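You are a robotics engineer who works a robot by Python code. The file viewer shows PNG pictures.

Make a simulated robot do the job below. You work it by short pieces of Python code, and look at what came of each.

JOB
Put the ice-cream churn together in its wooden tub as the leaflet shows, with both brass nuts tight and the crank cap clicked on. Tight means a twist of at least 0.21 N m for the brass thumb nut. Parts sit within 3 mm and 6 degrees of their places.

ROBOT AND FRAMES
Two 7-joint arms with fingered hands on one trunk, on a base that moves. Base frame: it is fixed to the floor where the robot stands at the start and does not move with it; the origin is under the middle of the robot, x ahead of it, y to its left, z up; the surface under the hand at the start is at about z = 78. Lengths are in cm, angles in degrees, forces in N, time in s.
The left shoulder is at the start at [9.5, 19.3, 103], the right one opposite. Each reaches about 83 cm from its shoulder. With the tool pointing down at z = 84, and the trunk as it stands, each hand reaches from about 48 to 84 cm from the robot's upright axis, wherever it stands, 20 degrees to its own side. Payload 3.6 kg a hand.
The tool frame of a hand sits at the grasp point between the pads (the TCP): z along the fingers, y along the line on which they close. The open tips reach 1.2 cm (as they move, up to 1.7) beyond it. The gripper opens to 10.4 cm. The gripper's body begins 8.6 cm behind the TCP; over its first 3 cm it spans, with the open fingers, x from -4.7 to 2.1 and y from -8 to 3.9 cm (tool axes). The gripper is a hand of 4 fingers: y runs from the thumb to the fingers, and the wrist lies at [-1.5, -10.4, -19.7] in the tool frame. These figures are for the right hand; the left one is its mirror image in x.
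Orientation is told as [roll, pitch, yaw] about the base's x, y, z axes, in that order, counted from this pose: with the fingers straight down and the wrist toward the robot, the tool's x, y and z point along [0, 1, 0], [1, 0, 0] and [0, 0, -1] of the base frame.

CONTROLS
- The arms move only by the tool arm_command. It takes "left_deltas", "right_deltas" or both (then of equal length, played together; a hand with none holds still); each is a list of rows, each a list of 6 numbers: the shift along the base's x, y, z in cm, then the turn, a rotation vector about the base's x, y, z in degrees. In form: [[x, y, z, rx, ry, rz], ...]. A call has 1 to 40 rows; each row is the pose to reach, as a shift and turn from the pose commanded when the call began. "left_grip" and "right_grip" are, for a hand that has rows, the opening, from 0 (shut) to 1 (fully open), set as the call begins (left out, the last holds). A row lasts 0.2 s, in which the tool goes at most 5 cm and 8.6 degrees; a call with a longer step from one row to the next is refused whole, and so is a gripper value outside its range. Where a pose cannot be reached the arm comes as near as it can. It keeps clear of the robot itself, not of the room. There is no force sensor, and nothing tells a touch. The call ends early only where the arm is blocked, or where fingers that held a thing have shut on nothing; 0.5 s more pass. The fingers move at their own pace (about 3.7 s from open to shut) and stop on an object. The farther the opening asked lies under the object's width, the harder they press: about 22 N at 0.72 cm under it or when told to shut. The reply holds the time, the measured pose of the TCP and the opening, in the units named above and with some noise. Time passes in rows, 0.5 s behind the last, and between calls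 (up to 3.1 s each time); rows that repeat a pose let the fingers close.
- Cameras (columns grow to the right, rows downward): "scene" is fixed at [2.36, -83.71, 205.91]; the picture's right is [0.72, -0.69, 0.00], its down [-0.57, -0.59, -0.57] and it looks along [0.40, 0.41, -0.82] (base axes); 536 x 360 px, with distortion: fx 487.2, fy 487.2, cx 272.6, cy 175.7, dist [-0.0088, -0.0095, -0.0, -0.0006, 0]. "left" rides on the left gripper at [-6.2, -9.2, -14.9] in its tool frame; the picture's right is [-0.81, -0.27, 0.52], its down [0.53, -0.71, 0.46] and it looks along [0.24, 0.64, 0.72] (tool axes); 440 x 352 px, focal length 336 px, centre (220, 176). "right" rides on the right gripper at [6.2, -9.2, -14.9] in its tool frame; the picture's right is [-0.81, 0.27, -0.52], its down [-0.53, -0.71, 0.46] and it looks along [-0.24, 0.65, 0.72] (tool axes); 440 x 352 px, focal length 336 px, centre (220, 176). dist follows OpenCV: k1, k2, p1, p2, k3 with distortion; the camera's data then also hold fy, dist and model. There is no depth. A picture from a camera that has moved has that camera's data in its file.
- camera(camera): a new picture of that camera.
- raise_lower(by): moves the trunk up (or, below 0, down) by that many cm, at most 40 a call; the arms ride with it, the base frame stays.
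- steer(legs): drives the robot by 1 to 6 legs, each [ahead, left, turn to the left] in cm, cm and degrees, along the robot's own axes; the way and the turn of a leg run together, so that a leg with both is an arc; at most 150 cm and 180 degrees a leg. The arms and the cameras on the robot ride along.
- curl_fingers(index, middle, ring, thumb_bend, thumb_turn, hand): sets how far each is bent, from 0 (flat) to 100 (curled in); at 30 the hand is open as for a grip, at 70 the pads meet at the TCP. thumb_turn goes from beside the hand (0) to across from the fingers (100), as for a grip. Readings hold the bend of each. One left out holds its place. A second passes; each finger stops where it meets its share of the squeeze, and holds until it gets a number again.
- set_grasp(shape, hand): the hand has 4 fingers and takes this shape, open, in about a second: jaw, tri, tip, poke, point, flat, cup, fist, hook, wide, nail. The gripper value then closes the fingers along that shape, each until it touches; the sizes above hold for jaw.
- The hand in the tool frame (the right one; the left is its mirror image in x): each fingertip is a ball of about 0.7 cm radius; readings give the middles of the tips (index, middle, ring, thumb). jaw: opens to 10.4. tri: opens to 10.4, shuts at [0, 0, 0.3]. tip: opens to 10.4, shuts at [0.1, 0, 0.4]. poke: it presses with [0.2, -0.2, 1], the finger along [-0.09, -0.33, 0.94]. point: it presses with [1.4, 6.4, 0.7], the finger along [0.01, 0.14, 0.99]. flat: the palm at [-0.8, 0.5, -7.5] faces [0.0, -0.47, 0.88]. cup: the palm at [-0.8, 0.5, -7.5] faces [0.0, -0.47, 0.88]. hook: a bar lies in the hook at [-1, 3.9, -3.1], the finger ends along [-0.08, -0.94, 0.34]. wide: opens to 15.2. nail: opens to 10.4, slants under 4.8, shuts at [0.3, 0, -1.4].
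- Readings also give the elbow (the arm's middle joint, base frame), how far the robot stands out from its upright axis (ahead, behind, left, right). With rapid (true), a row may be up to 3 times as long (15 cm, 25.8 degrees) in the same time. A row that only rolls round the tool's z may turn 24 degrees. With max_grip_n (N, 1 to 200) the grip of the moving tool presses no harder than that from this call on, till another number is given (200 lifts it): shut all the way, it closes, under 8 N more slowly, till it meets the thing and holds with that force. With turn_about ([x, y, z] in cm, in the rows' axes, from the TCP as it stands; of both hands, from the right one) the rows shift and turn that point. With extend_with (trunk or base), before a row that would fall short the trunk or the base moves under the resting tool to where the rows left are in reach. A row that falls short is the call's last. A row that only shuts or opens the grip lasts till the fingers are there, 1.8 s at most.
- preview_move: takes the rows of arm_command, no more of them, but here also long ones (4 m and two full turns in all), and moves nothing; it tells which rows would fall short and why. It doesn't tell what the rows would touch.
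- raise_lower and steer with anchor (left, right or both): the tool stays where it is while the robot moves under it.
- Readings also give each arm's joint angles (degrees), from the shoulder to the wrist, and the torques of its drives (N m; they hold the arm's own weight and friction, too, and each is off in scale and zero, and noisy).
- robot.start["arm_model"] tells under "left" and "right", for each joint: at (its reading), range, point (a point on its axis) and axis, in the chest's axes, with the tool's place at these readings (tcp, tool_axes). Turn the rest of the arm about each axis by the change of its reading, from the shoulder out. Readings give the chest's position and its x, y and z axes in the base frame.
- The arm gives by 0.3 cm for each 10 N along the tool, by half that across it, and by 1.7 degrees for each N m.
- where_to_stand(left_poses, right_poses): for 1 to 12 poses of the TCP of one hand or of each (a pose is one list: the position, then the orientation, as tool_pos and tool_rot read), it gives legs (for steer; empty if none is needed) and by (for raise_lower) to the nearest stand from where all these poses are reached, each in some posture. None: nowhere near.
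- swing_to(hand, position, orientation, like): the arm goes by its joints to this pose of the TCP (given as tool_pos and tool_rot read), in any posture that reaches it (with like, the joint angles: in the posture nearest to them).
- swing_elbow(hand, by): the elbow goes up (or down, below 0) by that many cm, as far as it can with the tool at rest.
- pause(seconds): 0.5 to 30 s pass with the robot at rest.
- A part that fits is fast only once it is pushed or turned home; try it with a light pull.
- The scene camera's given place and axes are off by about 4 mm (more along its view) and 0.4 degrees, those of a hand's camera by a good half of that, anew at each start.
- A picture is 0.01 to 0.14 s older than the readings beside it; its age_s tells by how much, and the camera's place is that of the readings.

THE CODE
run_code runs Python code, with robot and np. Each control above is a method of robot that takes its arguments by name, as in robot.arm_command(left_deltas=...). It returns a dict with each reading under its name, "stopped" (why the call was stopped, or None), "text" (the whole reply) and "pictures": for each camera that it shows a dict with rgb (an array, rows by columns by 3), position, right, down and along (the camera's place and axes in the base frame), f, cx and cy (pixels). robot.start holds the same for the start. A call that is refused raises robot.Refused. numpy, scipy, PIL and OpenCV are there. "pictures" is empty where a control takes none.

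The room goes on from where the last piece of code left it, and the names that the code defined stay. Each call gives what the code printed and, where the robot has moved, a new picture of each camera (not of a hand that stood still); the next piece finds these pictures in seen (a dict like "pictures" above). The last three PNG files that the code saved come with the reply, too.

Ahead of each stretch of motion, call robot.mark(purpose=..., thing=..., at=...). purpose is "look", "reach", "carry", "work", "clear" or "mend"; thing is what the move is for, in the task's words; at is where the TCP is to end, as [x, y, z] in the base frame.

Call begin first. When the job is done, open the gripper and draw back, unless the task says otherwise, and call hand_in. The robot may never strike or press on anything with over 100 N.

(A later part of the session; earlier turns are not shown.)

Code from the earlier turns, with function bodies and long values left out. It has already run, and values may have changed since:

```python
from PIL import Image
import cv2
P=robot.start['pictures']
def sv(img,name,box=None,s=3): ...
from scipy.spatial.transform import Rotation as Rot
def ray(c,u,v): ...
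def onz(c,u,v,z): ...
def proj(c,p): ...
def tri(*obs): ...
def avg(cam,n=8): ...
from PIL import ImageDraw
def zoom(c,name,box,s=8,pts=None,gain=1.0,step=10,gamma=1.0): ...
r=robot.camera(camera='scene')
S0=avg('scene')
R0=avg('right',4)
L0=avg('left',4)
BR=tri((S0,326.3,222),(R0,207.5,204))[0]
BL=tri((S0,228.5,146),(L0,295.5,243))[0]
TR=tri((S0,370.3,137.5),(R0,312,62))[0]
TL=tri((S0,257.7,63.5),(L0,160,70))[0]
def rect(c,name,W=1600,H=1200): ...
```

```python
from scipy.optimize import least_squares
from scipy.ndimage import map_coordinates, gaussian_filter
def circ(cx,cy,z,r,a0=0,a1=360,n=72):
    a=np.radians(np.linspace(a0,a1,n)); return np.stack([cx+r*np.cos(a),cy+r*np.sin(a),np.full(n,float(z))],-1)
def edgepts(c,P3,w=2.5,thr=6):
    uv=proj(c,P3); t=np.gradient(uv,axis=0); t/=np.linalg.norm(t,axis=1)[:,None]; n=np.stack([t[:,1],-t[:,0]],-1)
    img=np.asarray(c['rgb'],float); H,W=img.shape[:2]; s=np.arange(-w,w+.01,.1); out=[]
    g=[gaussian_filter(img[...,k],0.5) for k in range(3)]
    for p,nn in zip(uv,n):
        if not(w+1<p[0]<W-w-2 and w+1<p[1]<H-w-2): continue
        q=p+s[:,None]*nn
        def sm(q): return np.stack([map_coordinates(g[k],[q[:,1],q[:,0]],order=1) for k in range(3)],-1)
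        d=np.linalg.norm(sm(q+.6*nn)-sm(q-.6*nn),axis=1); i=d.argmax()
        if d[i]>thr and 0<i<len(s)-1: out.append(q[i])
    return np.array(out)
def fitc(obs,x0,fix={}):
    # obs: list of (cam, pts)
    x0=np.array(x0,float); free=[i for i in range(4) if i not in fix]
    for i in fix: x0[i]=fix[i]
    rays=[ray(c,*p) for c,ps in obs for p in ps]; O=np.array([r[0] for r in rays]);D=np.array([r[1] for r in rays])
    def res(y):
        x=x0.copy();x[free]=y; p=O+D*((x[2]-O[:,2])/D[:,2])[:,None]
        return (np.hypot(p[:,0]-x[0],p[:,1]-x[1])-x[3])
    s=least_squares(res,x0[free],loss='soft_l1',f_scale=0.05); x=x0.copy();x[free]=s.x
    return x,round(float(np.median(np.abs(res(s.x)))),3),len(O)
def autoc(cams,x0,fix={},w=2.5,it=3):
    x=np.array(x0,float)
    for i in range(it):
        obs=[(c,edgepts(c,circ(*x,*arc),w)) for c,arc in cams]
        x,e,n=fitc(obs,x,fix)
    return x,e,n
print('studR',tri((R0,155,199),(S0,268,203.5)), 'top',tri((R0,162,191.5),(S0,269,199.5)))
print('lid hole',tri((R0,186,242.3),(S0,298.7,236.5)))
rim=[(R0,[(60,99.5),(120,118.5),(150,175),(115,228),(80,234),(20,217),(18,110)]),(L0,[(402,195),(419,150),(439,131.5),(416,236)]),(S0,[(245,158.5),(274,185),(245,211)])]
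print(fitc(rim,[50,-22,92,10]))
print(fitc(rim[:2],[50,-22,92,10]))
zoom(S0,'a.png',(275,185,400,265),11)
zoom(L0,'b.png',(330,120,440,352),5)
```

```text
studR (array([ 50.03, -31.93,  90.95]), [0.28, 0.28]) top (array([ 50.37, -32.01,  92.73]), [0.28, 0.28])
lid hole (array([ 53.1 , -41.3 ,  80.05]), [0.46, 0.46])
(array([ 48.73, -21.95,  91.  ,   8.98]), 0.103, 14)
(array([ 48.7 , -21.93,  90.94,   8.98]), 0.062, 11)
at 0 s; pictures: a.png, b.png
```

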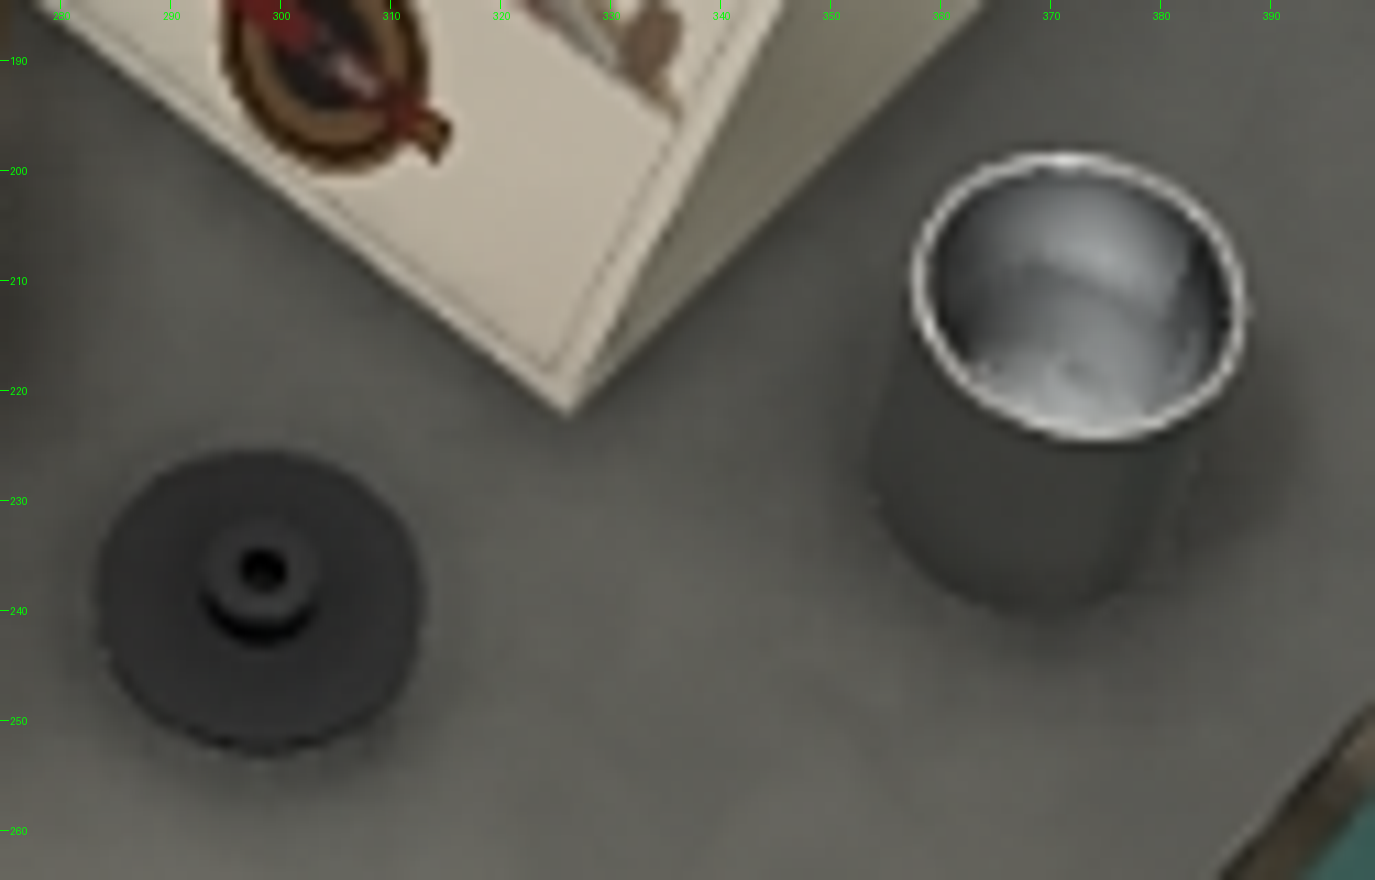

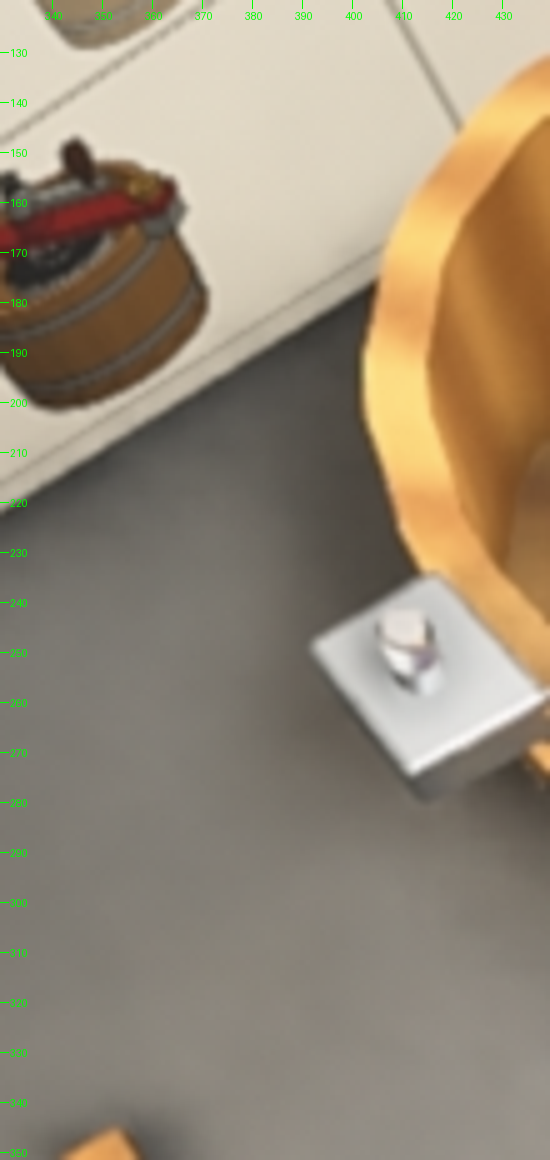

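```python
top=[(S0,[(357.2,209),(361,201.5),(371,198.2),(382,202),(387.8,212),(384,220.5),(374,224.5),(362,220)])]
bot=[(S0,[(353.5,229),(356,234),(361,238),(368,240),(375,238.5),(378,236)])]
for z in [86,87,88,89,90]: print(fitc(top,[70,-53,z,4],{2:z}))
print(fitc(bot,[70,-53,78,4.3],{2:78,3:4.2}))
print('lid',autoc([(R0,(0,360)),(S0,(0,360))],[53.1,-41.3,78.6,4.3]))
for z in [78.5,79]: print('lid',autoc([(R0,(0,360))],[53.1,-41.3,z,4.3],{2:z}),autoc([(S0,(0,360))],[53.1,-41.3,z,4.3],{2:z}))
ringo=[(R0,[(21.5,196),(30,176),(57,166),(85,175),(99,200),(92,218),(25,208)])]
ringi=[(R0,[(24.7,196),(33,179.5),(57,171.5),(82,179),(95,200),(88,218)])]
for z in [79,79.5,80,80.5,81]: print(fitc(ringo,[48,-22,z,4],{2:z}),fitc(ringi,[48,-22,z,4],{2:z}))
print('floor',[fitc([(R0,[(20,167),(56,157),(90,168),(111,195),(111.5,205)])],[48,-22,z,4],{2:z}) for z in (78.5,79,79.5)])
print('L block',[onz(L0,u,v,91) for u,v in [(391.5,249),(416,233.5),(438,258),(412,274),(413.5,254)]])
print('R block',[onz(R0,u,v,91) for u,v in [(149.5,187),(166,196),(159,212.5),(141.5,203),(155,199.3)]])
print(robot.where_to_stand(right_poses=[[71,-53,86,0,0,0],[48.7,-22,88,0,0,0]]))
print(robot.where_to_stand(right_poses=[[100,-16,80,0,0,0]]))
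print(robot.where_to_stand(right_poses=[[103,-28,79,0,0,0]]))
print(robot.where_to_stand(left_poses=[[100,-16,80,0,0,0]]))
```

```text
(array([ 72.17, -52.02,  86.  ,   4.35]), 0.019, 8)
(array([ 71.59, -52.29,  87.  ,   4.32]), 0.019, 8)
(array([ 71.01, -52.55,  88.  ,   4.28]), 0.019, 8)
(array([ 70.43, -52.82,  89.  ,   4.25]), 0.019, 8)
(array([ 69.85, -53.08,  90.  ,   4.21]), 0.019, 8)
(array([ 71.35, -52.41,  78.  ,   4.2 ]), 0.021, 6)
lid (array([ 53.51, -41.07,  78.35,   4.52]), 0.077, 108)
lid (array([ 52.55, -41.36,  78.5 ,   4.54]), 0.048, 72) (array([ 53.49, -41.11,  78.5 ,   4.53]), 0.063, 72)
lid (array([ 52.28, -41.21,  79.  ,   4.5 ]), 0.048, 72) (array([ 53.28, -41.28,  79.  ,   4.51]), 0.061, 72)
(array([ 49.48, -21.67,  79.  ,   5.13]), 0.021, 7) (array([ 49.05, -21.74,  79.  ,   4.62]), 0.037, 6)
(array([ 49.24, -21.72,  79.5 ,   5.08]), 0.021, 7) (array([ 48.81, -21.79,  79.5 ,   4.57]), 0.037, 6)
(array([ 49.  , -21.77,  80.  ,   5.02]), 0.02, 7) (array([ 48.58, -21.84,  80.  ,   4.52]), 0.037, 6)
(array([ 48.77, -21.82,  80.5 ,   4.97]), 0.02, 7) (array([ 48.35, -21.89,  80.5 ,   4.48]), 0.037, 6)
(array([ 48.53, -21.88,  81.  ,   4.92]), 0.02, 7) (array([ 48.12, -21.94,  81.  ,   4.43]), 0.037, 6)
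floor [(array([ 48.97, -21.74,  78.5 ,   7.4 ]), 0.035, 5), (array([ 48.74, -21.79,  79.  ,   7.32]), 0.035, 5), (array([ 48.51, -21.84,  79.5 ,   7.25]), 0.035, 5)]
L block [array([ 49.69, -10.71,  91.  ]), array([ 49.92, -13.17,  91.  ]), array([ 47.35, -13.34,  91.  ]), array([ 47.11, -10.9 ,  91.  ]), array([ 48.49, -11.97,  91.  ])]
R block [array([ 50.8 , -30.64,  91.  ]), array([ 50.94, -33.08,  91.  ]), array([ 48.29, -33.23,  91.  ]), array([ 48.18, -30.75,  91.  ]), array([ 49.65, -32.01,  91.  ])]
{'stopped': None, 'text': 'legs: [[7.5, -15.0, 0.0]]\nby: 0.0', 'legs': [[7.5, -15.0, 0.0]], 'by': 0.0, 'pictures': {}}
{'stopped': None, 'text': 'legs: [[30.0, -15.0, 0.0], [0.0, 0.0, 30.0]]\nby: 10.0', 'legs': [[30.0, -15.0, 0.0], [0.0, 0.0, 30.0]], 'by': 10.0, 'pictures': {}}
{'stopped': None, 'text': 'legs: [[30.0, -15.0, 0.0], [0.0, 0.0, 30.0]]\nby: 10.0', 'legs': [[30.0, -15.0, 0.0], [0.0, 0.0, 30.0]], 'by': 10.0, 'pictures': {}}
{'stopped': None, 'text': 'legs: [[30.0, -30.0, 0.0], [0.0, 0.0, -15.0]]\nby: 10.0', 'legs': [[30.0, -30.0, 0.0], [0.0, 0.0, -15.0]], 'by': 10.0, 'pictures': {}}
at 0 s; pictures: scene
```

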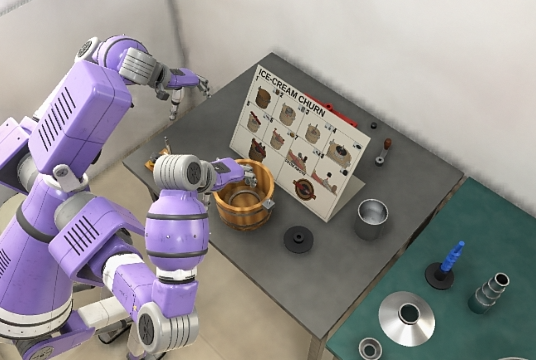

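```python
zoom(S0,'a.png',(0,180,220,360),7,gamma=0.7)
zoom(S0,'b.png',(0,0,280,240),5,gamma=1.2,step=20)
def ony(c,u,v,y):
    o,d=ray(c,u,v); return o+d*(y-o[1])/d[1]
print('hip',ony(S0,40,352,-9),'waist',ony(S0,60,173,-7),'cone front',ony(S0,72,295,0),'thigh',ony(S0,90,318,-3),ony(S0,128,305,-3))
print('chest front top',ony(S0,131,100,0),ony(S0,131,100,-8),ony(S0,96,88,-10))
for uv in [(108,338),(125,322),(140,355),(165,352),(85,285)]: print(uv,onz(S0,*uv,3),onz(S0,*uv,20))
print('bridge',onz(S0,304,92,79.2),onz(S0,357,123,79.2),onz(S0,351,123.7,79.2),onz(S0,328,105.7,80.8))
print('crank',onz(S0,379.4,159.2,80.5),onz(S0,387.5,141.5,83.5),onz(S0,385,149,79))
```

```text
hip [-19.82  -9.    60.61] waist [ 11.21  -7.   118.59] cone front [-3.99  0.   60.33] thigh [-4.44 -3.   46.08] [ 7.58 -3.   35.52]
chest front top [ 34.78   0.   119.13] [ 31.69  -8.   127.42] [ 24.89 -10.   137.25]
(108, 338) [-5.4   6.34  3.  ] [-4.75 -1.2  20.  ]
(125, 322) [3.47 7.1  3.  ] [ 3.38 -0.51 20.  ]
(140, 355) [ 0.21 -8.43  3.  ] [  0.39 -14.74  20.  ]
(165, 352) [  8.24 -14.46   3.  ] [  7.75 -20.26  20.  ]
(85, 285) [ 0.05 33.06  3.  ] [ 0.24 23.27 20.  ]
bridge [96.95 -1.29 79.2 ] [ 99.51 -24.11  79.2 ] [ 97.78 -22.89  79.2 ] [ 97.05 -12.7   80.8 ]
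crank [ 92.02 -39.73  80.5 ] [ 97.33 -38.06  83.5 ] [ 97.72 -37.81  79.  ]
at 0 s; pictures: a.png, b.png
```

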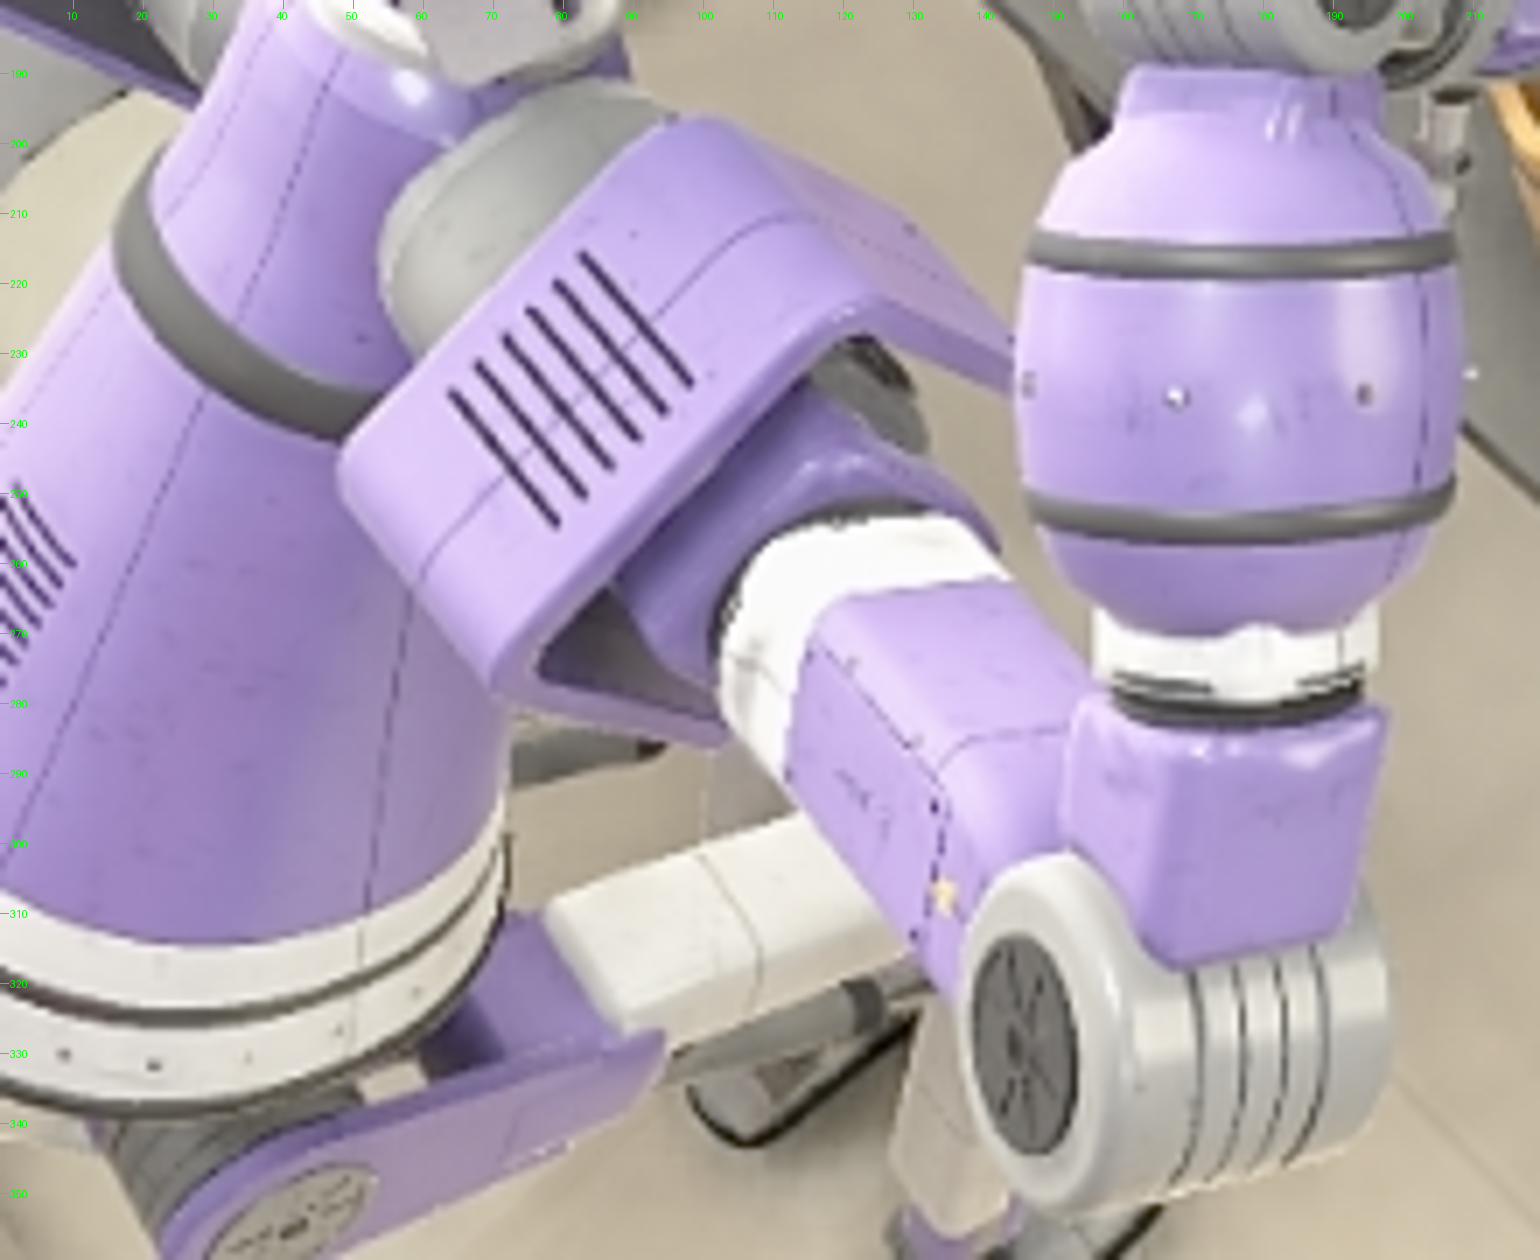

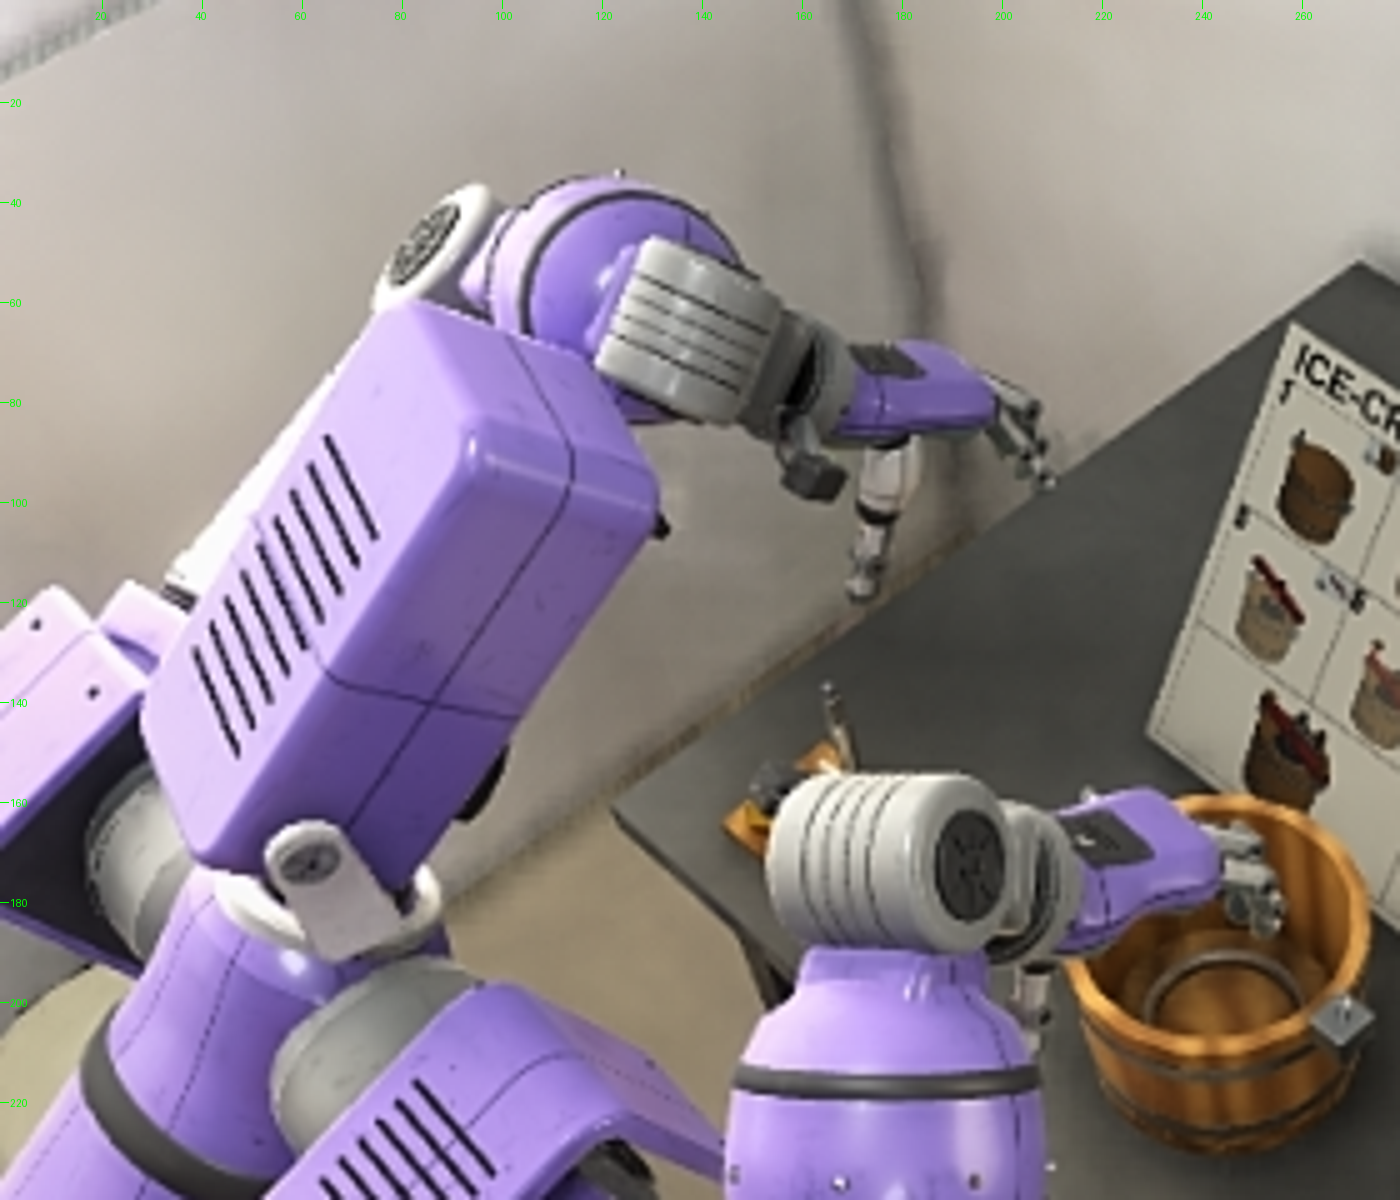

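```python
AM=robot.start['arm_model']
B0=np.array([[0,1,0],[1,0,0],[0,0,-1]],float).T
def RM(rpy): return Rot.from_euler('xyz',rpy,degrees=True).as_matrix()@B0
def RPY(R): return Rot.from_matrix(R@B0.T).as_euler('xyz',degrees=True)
def rv(v): return Rot.from_rotvec(np.radians(np.array(v,float))).as_matrix()
def rod(a,t):
    K=np.array([[0,-a[2],a[1]],[a[2],0,-a[0]],[-a[1],a[0],0]]); return np.eye(3)+np.sin(t)*K+(1-np.cos(t))*K@K
AMn={h:dict(at=np.array(m['at']),rng=np.array(m['range']),pt=np.array(m['point']),ax=np.array(m['axis'])/np.linalg.norm(m['axis'],axis=1)[:,None],tcp=np.array(m['tcp']),R=np.array(m['tool_axes']).T) for h,m in AM.items()}
def fk(h,q,ch):
    m=AMn[h]; R=ch[1].copy(); t=ch[0].copy(); pts=[];axs=[]
    for i in range(7):
        pts.append(R@m['pt'][i]+t); axs.append(R@m['ax'][i])
        Q=rod(m['ax'][i],np.radians(q[i]-m['at'][i])); t=t+R@(m['pt'][i]-Q@m['pt'][i]); R=R@Q
    return R@m['tcp']+t,R@m['R'],np.array(pts),np.array(axs)
def chest(r): return np.array(r['chest position'],float),np.array(r['chest axes'],float).T
def jac(p,pts,axs): return np.vstack([np.cross(axs,p-pts).T,axs.T])
def ik(h,p,R,ch,q0,it=60,center=0.05):
    m=AMn[h]; q=np.array(q0,float); mid=m['rng'].mean(1); half=(m['rng'][:,1]-m['rng'][:,0])/2
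    for i in range(it):
        pp,RR,pts,axs=fk(h,q,ch); e=np.r_[np.array(p)-pp,20*Rot.from_matrix(R@RR.T).as_rotvec()]
        J=jac(pp,pts,axs); J[3:]*=20
        u=(q-mid)/half; W=np.diag(np.clip(1-u**8,0.02,1))
        Ji=W@J.T@np.linalg.inv(J@W@J.T+0.5*np.eye(6)); dq=Ji@e
        if i<it-10: dq+=(np.eye(7)-Ji@J)@(-center*u**7*4)
        dq=np.degrees(dq); dq*=min(1,15/np.abs(dq).max()); q=np.clip(q+dq,m['rng'][:,0],m['rng'][:,1])
    pp,RR,pts,axs=fk(h,q,ch); e=np.r_[np.array(p)-pp,20*Rot.from_matrix(R@RR.T).as_rotvec()]
    return q,float(np.linalg.norm(e)),float(np.minimum(q-m['rng'][:,0],m['rng'][:,1]-q).min()),pts
st=robot.start; CH0=chest(st)
def chat(x,y,hd=0,dz=0,c=None):
    c=c or CH0; Z=rv([0,0,hd]); return Z@c[0]+np.array([x,y,dz]),Z@c[1]
print(fk('right',st['right_joint angles'],CH0)[0])
qR0=st['right_joint angles'];qL0=st['left_joint angles']
for b in [(0,0,0,0),(7.5,-15,0,0),(5,-15,0,10),(5,-15,0,20)]:
  print('base',b)
  for nm,p in dict(can=[71.4,-52.4,85.5],tub=[48.7,-22,87],lid=[53,-41,80]).items():
    out=[]
    for yaw in [-60,-40,-20,0,20,40,60,80,100,120]:
        q,e,mg,pts=ik('right',p,RM([0,0,yaw]),chat(*b),qR0)
        out.append(f'{yaw}:{mg:.0f}' if e<.1 else f'{yaw}:--')
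    print(nm,out)
```

```text
[ 35.64 -32.82 112.58]
base (0, 0, 0, 0)
can ['-60:--', '-40:6', '-20:--', '0:--', '20:--', '40:--', '60:--', '80:--', '100:--', '120:--']
tub ['-60:9', '-40:14', '-20:11', '0:11', '20:15', '40:0', '60:--', '80:--', '100:--', '120:--']
lid ['-60:24', '-40:30', '-20:33', '0:18', '20:--', '40:--', '60:--', '80:--', '100:--', '120:--']
base (7.5, -15, 0, 0)
can ['-60:13', '-40:18', '-20:21', '0:18', '20:--', '40:--', '60:--', '80:--', '100:--', '120:--']
tub ['-60:--', '-40:--', '-20:--', '0:0', '20:--', '40:3', '60:9', '80:--', '100:--', '120:--']
lid ['-60:12', '-40:7', '-20:5', '0:6', '20:11', '40:--', '60:--', '80:--', '100:--', '120:--']
base (5, -15, 0, 10)
can ['-60:8', '-40:13', '-20:16', '0:19', '20:--', '40:--', '60:--', '80:--', '100:--', '120:--']
tub ['-60:--', '-40:--', '-20:--', '0:5', '20:5', '40:9', '60:11', '80:--', '100:--', '120:--']
lid ['-60:11', '-40:16', '-20:16', '0:17', '20:22', '40:--', '60:8', '80:--', '100:--', '120:--']
base (5, -15, 0, 20)
can ['-60:4', '-40:7', '-20:10', '0:13', '20:--', '40:--', '60:--', '80:--', '100:--', '120:--']
tub ['-60:--', '-40:--', '-20:--', '0:0', '20:6', '40:10', '60:12', '80:--', '100:--', '120:--']
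lid ['-60:6', '-40:11', '-20:2', '0:5', '20:20', '40:13', '60:12', '80:4', '100:--', '120:--']
at 0 s; pictures: none, as the robot has not moved
```

```python
import time
rng=np.random.default_rng(0)
def ikall(h,p,R,ch,n=8,qs=()):
    m=AMn[h]; sols=[]
    for q0 in list(qs)+[rng.uniform(m['rng'][:,0],m['rng'][:,1])*0.7+0.3*m['rng'].mean(1) for i in range(n)]:
        q,e,mg,pts=ik(h,p,R,ch,q0,it=45)
        if e<.1: sols.append((mg,q,pts))
    return sorted(sols,key=lambda s:-s[0])
print(onz(S0,165,136.5,95),onz(S0,165,136.5,97))
t=time.time()
for b in [(0,-22,0,0),(0,-22,0,12)]:
  print('base',b)
  for nm,p in dict(can=[71.4,-52.4,85.5],tub=[48.7,-22,87],tubhi=[48.7,-22,102],lid=[53,-41,80]).items():
    print(nm)
    for yaw in [-60,-30,0,30,60,90]:
        s=ikall('right',p,RM([0,0,yaw]),chat(*b),3,[qR0])
        if s: print('   ',yaw,round(s[0][0]),s[0][1].round(0),'elbow',s[0][2][3].round(0))
print(time.time()-t)
```

```text
[42.64  4.07 95.  ] [41.91  2.49 97.  ]
base (0, -22, 0, 0)
can
    -60 26 [ 130.   30.  -92.   57. -124.   89.  -93.] elbow [ 38. -54. 104.]
    -30 23 [ 97.  -0.  15.  69. -24. -91.  10.] elbow [ 38. -42.  90.]
    0 17 [ 129.   46.  -90.   68. -104.   59. -155.] elbow [ 33. -62. 104.]
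    30 35 [107.  33. -30.  51.  61. -80. -28.] elbow [ 36. -57.  96.]
tub
    -60 15 [ 153.    4. -111.  100.   95. -100.  148.] elbow [ 38. -41. 116.]
    -30 17 [ 147.   14. -103.  114.   76.  -98.  127.] elbow [ 39. -46. 113.]
    0 22 [137.  26. -93. 122.  62. -90.  97.] elbow [ 38. -52. 108.]
    30 3 [-42. 144.  85. 123.  66. -67.  65.] elbow [ 36. -57. 108.]
    60 28 [102.  31. -53. 116.  71. -83.  13.] elbow [ 36. -56.  93.]
    90 3 [-39. 144.  79. 103. -61.  52. 148.] elbow [ 36. -57. 109.]
tubhi
    -30 9 [161.  15. -92. 103. -90. 106. -68.] elbow [ 35. -47. 120.]
    0 17 [151.  25. -81. 111.  81. -98.  85.] elbow [ 36. -52. 116.]
    30 1 [ -22.  146.   89.  112.  -88.   72. -127.] elbow [ 33. -56. 117.]
    60 29 [130.  30. -58. 105.  92. -86.  16.] elbow [ 37. -55. 106.]
    90 30 [133.  29. -64.  92. 112. -85. -20.] elbow [ 38. -54. 107.]
lid
    -60 16 [ 140.   38. -112.  113.   68.  -99.  134.] elbow [ 35. -58. 108.]
    -30 12 [ -32.  135.   58.  122. -122.   79.  -68.] elbow [ 32. -62. 110.]
    0 20 [ 79.  48. -38. 124.  40. -93.  49.] elbow [ 26. -63.  88.]
    30 26 [ 77.  53. -34. 118.  60. -78.  16.] elbow [ 24. -65.  89.]
    60 38 [121.  64. -89. 106. 100. -52. -23.] elbow [ 26. -68. 101.]
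    90 31 [ 96.  50. -50.  91. 101. -84. -56.] elbow [ 29. -64.  93.]
base (0, -22, 0, 12)
can
    -60 25 [ 96.  18. -34.  53.   3. -90.  70.] elbow [ 37. -49. 102.]
    -30 49 [112.  39. -82.  66.  47. -66.  66.] elbow [ 35. -59. 109.]
    0 8 [-48. 139.  59.  64.  86. -33.  33.] elbow [ 35. -60. 116.]
    30 26 [ 99.   3.  43.  47.  -4. -82. -62.] elbow [ 38. -45. 102.]
tub
    -30 19 [ 130.   13. -109.  112.   59.  -96.  132.] elbow [ 40. -45. 116.]
    0 23 [117.  26. -96. 121.  40. -90.  97.] elbow [ 38. -52. 110.]
    30 23 [ 83.  28. -57. 121.  34. -87.  40.] elbow [ 31. -54.  96.]
    60 4 [ -48.  143.   68.  114. -111.   37. -152.] elbow [ 36. -58. 116.]
    90 43 [104.  35. -75. 101.  90. -62. -30.] elbow [ 35. -57. 105.]
tubhi
    -60 13 [ 156.    5. -109.   99.   98. -102.  146.] elbow [ 37. -41. 130.]
    -30 17 [ 151.   15. -102.  113. -100.   98.  -55.] elbow [ 38. -46. 127.]
    0 23 [ 143.   26.  -94.  121. -112.   89.  -84.] elbow [ 37. -52. 123.]
    30 3 [ -37.  144.   85.  122. -108.   68. -117.] elbow [ 35. -57. 122.]
    60 29 [108.  31. -54. 115.  75. -84.  15.] elbow [ 36. -56. 108.]
    90 24 [ 146.   35. -104.  102.  -55.   53.  147.] elbow [ 35. -57. 123.]
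lid
    -60 21 [ 122.   35. -113.  106. -127.   94.  -42.] elbow [ 36. -57. 112.]
    -30 19 [ 114.   47. -105.  115. -145.   83.  -70.] elbow [ 32. -62. 109.]
    0 26 [ 47.  11.  -5. 117.   8. -89.  10.] elbow [ 18. -47.  85.]
    30 33 [ 58.  45. -29. 111.  47. -67.   6.] elbow [ 20. -62.  94.]
    60 20 [-44. 127.  48.  99. 119. -21. -40.] elbow [ 30. -65. 116.]
    90 39 [ 83.  46. -49.  84.  94. -76. -67.] elbow [ 28. -62. 100.]
1.9242041110992432
at 0 s; pictures: none, as the robot has not moved
```

```python
def show(r,hs=('left','right')):
    print('t',r['clock'],'stopped',r['stopped'],'base',r['robot x, y, heading'],'chest',r['chest position'],r['chest axes'][0])
    for h in hs: print(' ',h,r[h+'_tool_pos'],r[h+'_tool_rot'],'open',r[h+'_opening'],'q',r[h+'_joint angles'],'\n     tq',r[h+'_joint torques'],'elbow',r[h+'_elbow'],'\n     tips',r[h+'_fingertips'],r[h+'_bend'])
robot.mark(purpose='reach',thing='can',at=[71.4,-52.4,85.5])
r=robot.raise_lower(by=10); show(r); print(r['stands out'],r['trunk travel left (down, up)'])
CH1=chest(r)
for yaw in (0,15,30):
    q,e,mg,pts=ik('right',[71.4,-30.4,85.5],RM([0,0,yaw]),CH1,[100,35,-55,60,55,-70,10]); print(yaw,q,e,mg)
    q,e,mg,pts=ik('right',[60,-30,114],RM([0,0,yaw]),CH1,q); print(yaw,q,e,mg)
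```

```text
t 1.8 stopped None base [-0.04, -0.19, 0.1] chest [6.07, -0.09, 113.46] [0.8552, 0.0, -0.5183]
  left [48.38, -3.13, 118.86] [0.0, 0.1, 0.0] open 10.39 q [139.4, 11.7, -60.9, 94.5, 71.9, -115.3, 74.0] 
     tq [12.7, 0.28, 8.66, -2.27, -0.25, 0.09, -0.02] elbow [36.95, 23.14, 123.49] 
     tips [[-0.58, 5.77, 0.26], [1.1, 5.9, 0.34], [2.72, 5.98, 0.06], [0.02, -5.89, 0.19]] [30.0, 30.0, 30.0, 30.0, 97.0]
  right [35.68, -32.76, 122.6] [0.0, 0.0, 0.0] open 10.4 q [50.2, 111.6, 30.6, 113.6, -66.7, 91.6, -147.0] 
     tq [4.21, 9.92, 5.21, -3.09, -0.21, -0.49, 0.05] elbow [6.08, -47.77, 125.17] 
     tips [[0.7, 5.82, 0.26], [-1.04, 5.89, 0.42], [-2.82, 5.83, 0.01], [0.02, -5.9, 0.17]] [30.0, 30.0, 30.0, 30.0, 97.0]
[56.0, 27.1, 29.9, 55.3] [-35.7, 17.9]
0 [ 96.82  37.14 -53.74  58.93  53.11 -61.    15.86] 2.529825967478592e-14 54.00197889020281
0 [135.11  53.36 -70.07  84.19  76.42 -89.63  28.49] 3.896755856916788e-14 25.36842546960304
15 [ 97.7   36.11 -51.17  51.99  65.21 -59.64  -8.43] 6.729941091999558e-14 49.98639536810493
15 [132.24  53.38 -65.42  79.7   83.15 -87.76  10.83] 4.138242343902587e-14 27.23659098613186
30 [100.9   32.14 -48.41  39.02  75.98 -62.99 -35.  ] 2.7226117895308628e-14 37.019824063694884
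30 [131.69  52.06 -63.98  72.82  91.31 -87.97  -7.4 ] 4.1422878346018994e-14 27.026197790132372
at 2 s; pictures: scene, right, left
```

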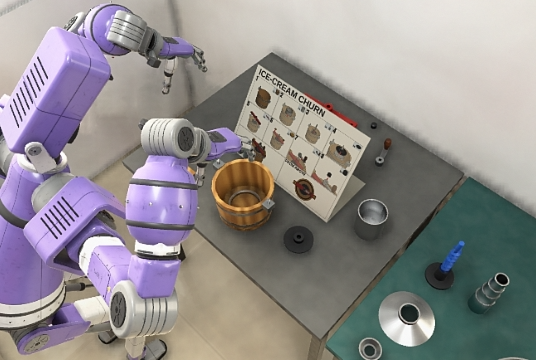

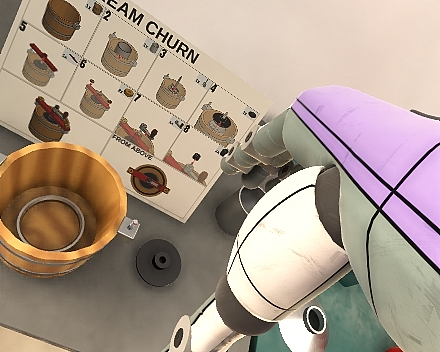

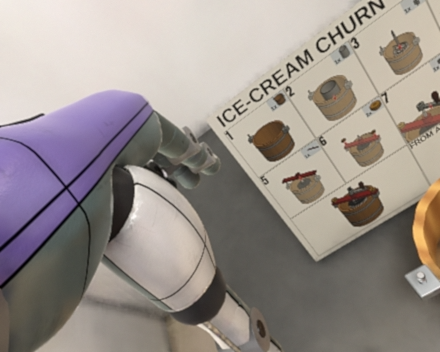

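```python
S1=avg('scene'); R1=avg('right',4); L1=avg('left',4)
r=robot.swing_to(hand='right',position=[61,-31,113],orientation=[0,0,15],like=[125,53,-62,78,80,-85,10]); show(r)
S2=avg('scene'); R2=avg('right',4)
zoom(S2,'a.png',(125,120,205,195),14)
sv(R2['rgb'],'b.png',s=3.5)
```

```text
t 6.2 stopped None base [-0.04, -0.19, 0.1] chest [6.18, 0.01, 113.35] [0.8547, 0.0, -0.5191]
  left [48.39, -3.14, 118.91] [0.0, 0.0, 0.0] open 10.39 q [139.5, 11.6, -60.7, 94.3, 71.7, -115.5, 73.8] 
     tq [12.14, 0.61, 8.26, -1.66, -0.32, 0.16, 0.02] elbow [37.14, 22.94, 123.5] 
     tips [[-0.58, 5.77, 0.26], [1.1, 5.9, 0.34], [2.72, 5.98, 0.06], [0.02, -5.89, 0.19]] [30.0, 30.0, 30.0, 30.0, 97.0]
  right [60.91, -30.89, 113.05] [0.1, 0.1, 15.2] open 10.41 q [125.9, 51.4, -56.3, 77.1, 78.2, -90.4, 7.6] 
     tq [14.88, -1.54, 5.99, 1.23, -0.02, 0.65, 0.04] elbow [29.1, -41.77, 115.67] 
     tips [[0.7, 5.82, 0.26], [-1.04, 5.89, 0.42], [-2.82, 5.83, 0.01], [0.02, -5.9, 0.17]] [30.0, 30.0, 30.0, 30.0, 97.0]
at 6 s; pictures: scene, right, a.png, b.png
```

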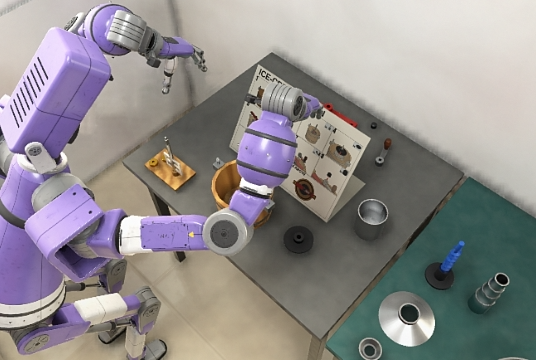

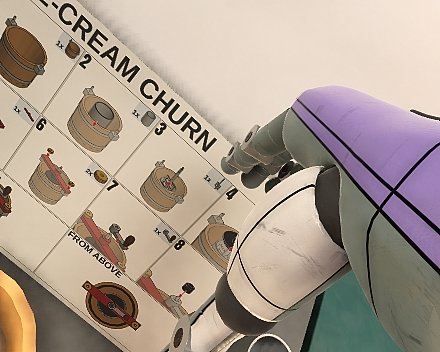

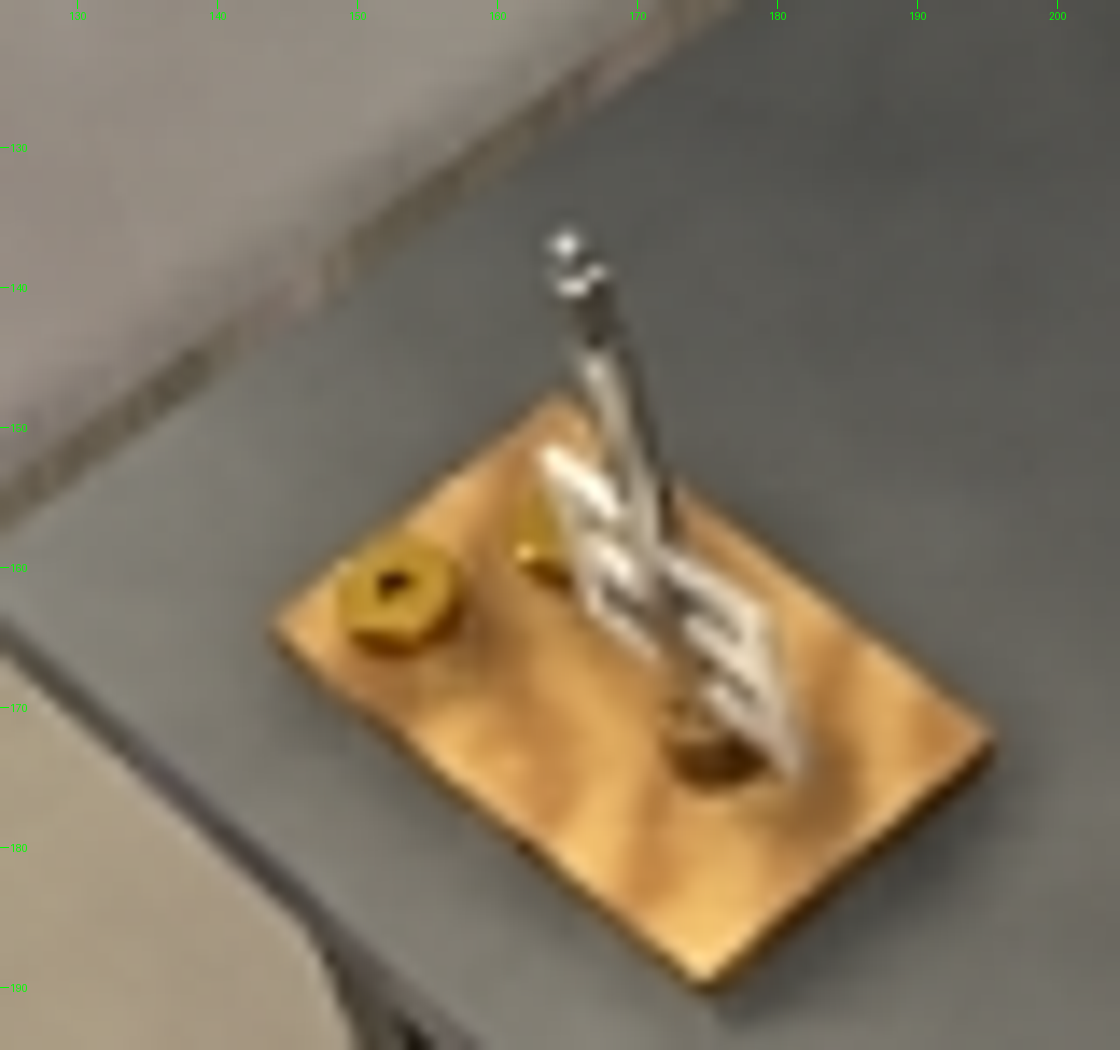

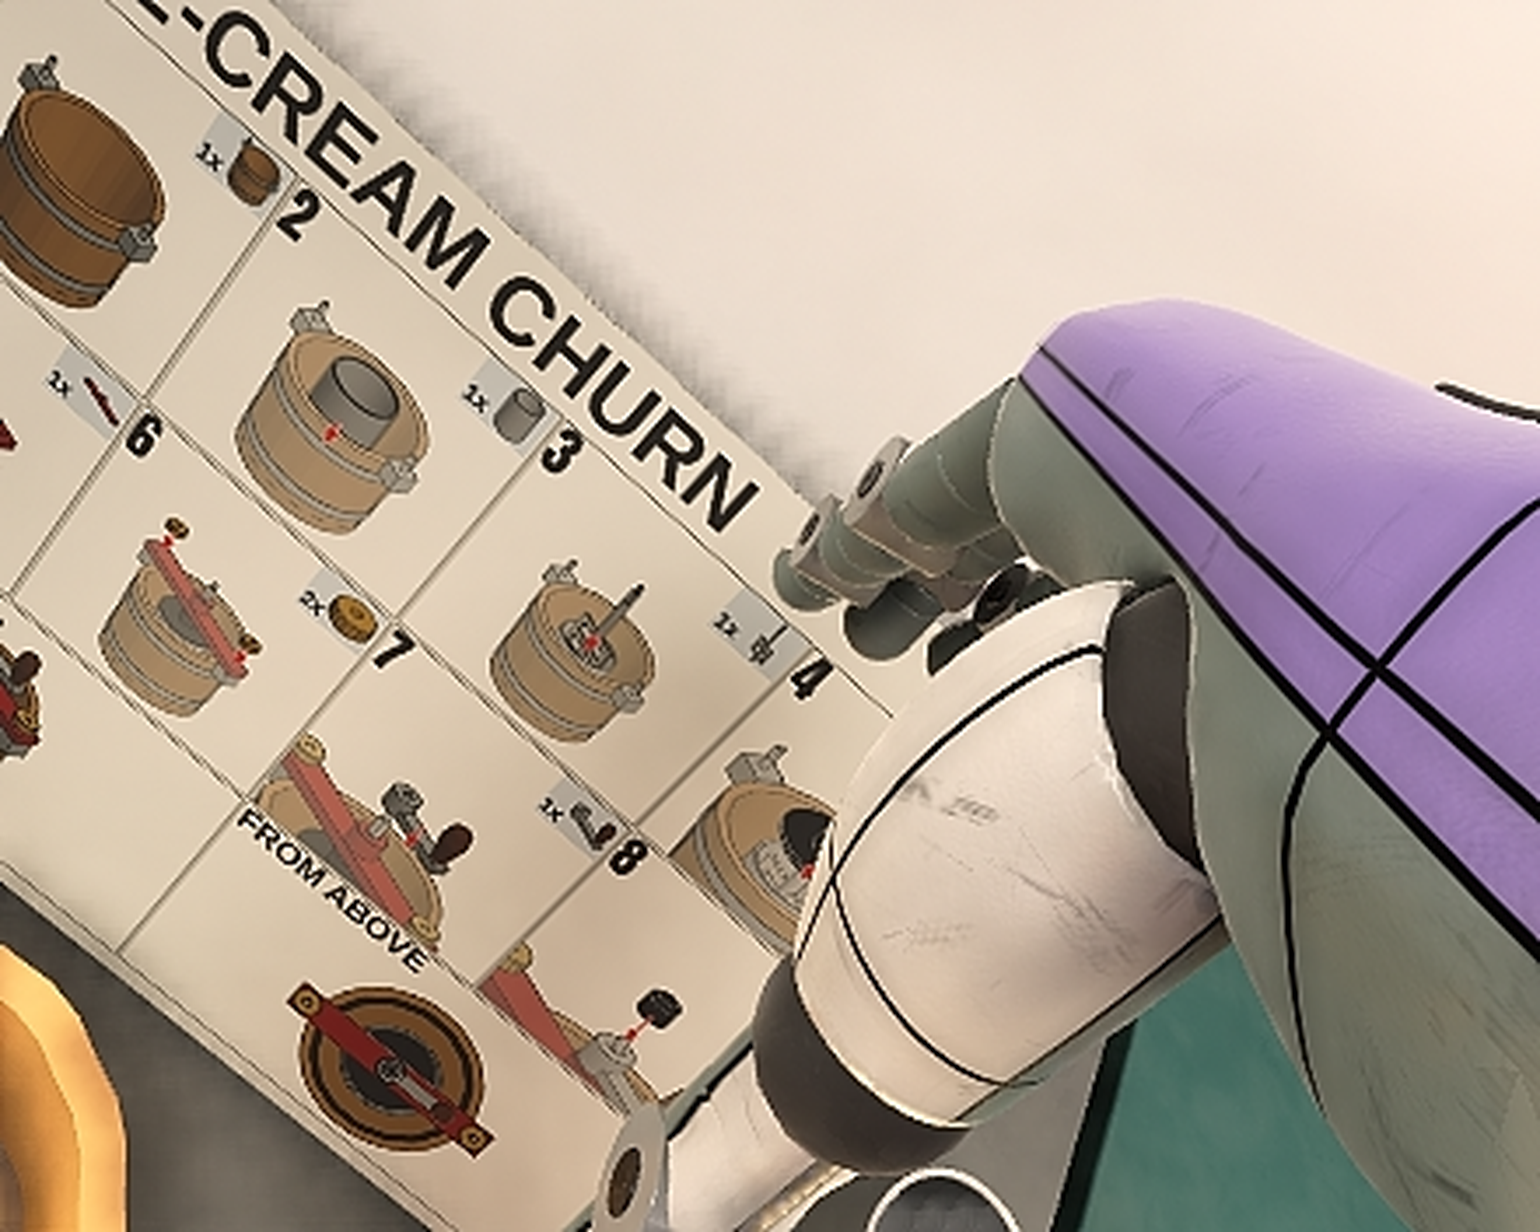

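```python
def rect2(c,name,a0,a1,b0,b1,W=1500):
    H=int(W*(b1-b0)*30.5/((a1-a0)*42.2))
    a,b=np.meshgrid(np.linspace(a0,a1,W),np.linspace(b0,b1,H))
    p=(TL*(1-a[...,None])+TR*a[...,None])*(1-b[...,None])+(BL*(1-a[...,None])+BR*a[...,None])*b[...,None]
    uv=proj(c,p.reshape(-1,3)).reshape(H,W,2).astype(np.float32)
    Image.fromarray(cv2.remap(np.asarray(c['rgb']).astype(np.uint8),uv[...,0],uv[...,1],cv2.INTER_CUBIC)).save(name)
rect2(R2,'a.png',.5,1,.38,1,1300); rect2(R2,'b.png',.24,.76,.08,.72,1300)
for uv in [(143.5,164),(164.5,147.7),(195.5,172),(174.5,190)]: print(onz(S2,*uv,78.8))
print('holder',onz(S2,175.5,172.8,78.8),'nut1',onz(S2,152.8,161.5,80.5),onz(S2,152.8,161.5,82),'nut2',onz(S2,165.3,156.5,80.5))
for z in (96,97,98,99):print(onz(S2,164.8,136.6,z))
print('paddle',onz(S2,163.3,151.8,87.5),onz(S2,178.5,163,87.5))
print('knee',ony(S2,160,300,-12),ony(S2,128,265,12), 'table leg',onz(S2,182,260,0))
```

```text
[36.61 12.41 78.8 ]
[45.53 13.13 78.8 ]
[46.77 -1.71 78.8 ]
[37.74 -2.58 78.8 ]
holder [41.96  2.46 78.8 ] nut1 [38.88  9.88 80.5 ] [38.44  8.77 82.  ] nut2 [42.98  8.74 80.5 ]
[42.21  3.29 96.  ]
[41.85  2.5  97.  ]
[41.49  1.71 98.  ]
[41.13  0.92 99.  ]
paddle [41.35  5.46 87.5 ] [42.11 -1.17 87.5 ]
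knee [ 16.53 -12.    41.37] [16.75 12.   32.  ] table leg [38.77 14.53  0.  ]
at 6 s; pictures: a.png, b.png
```

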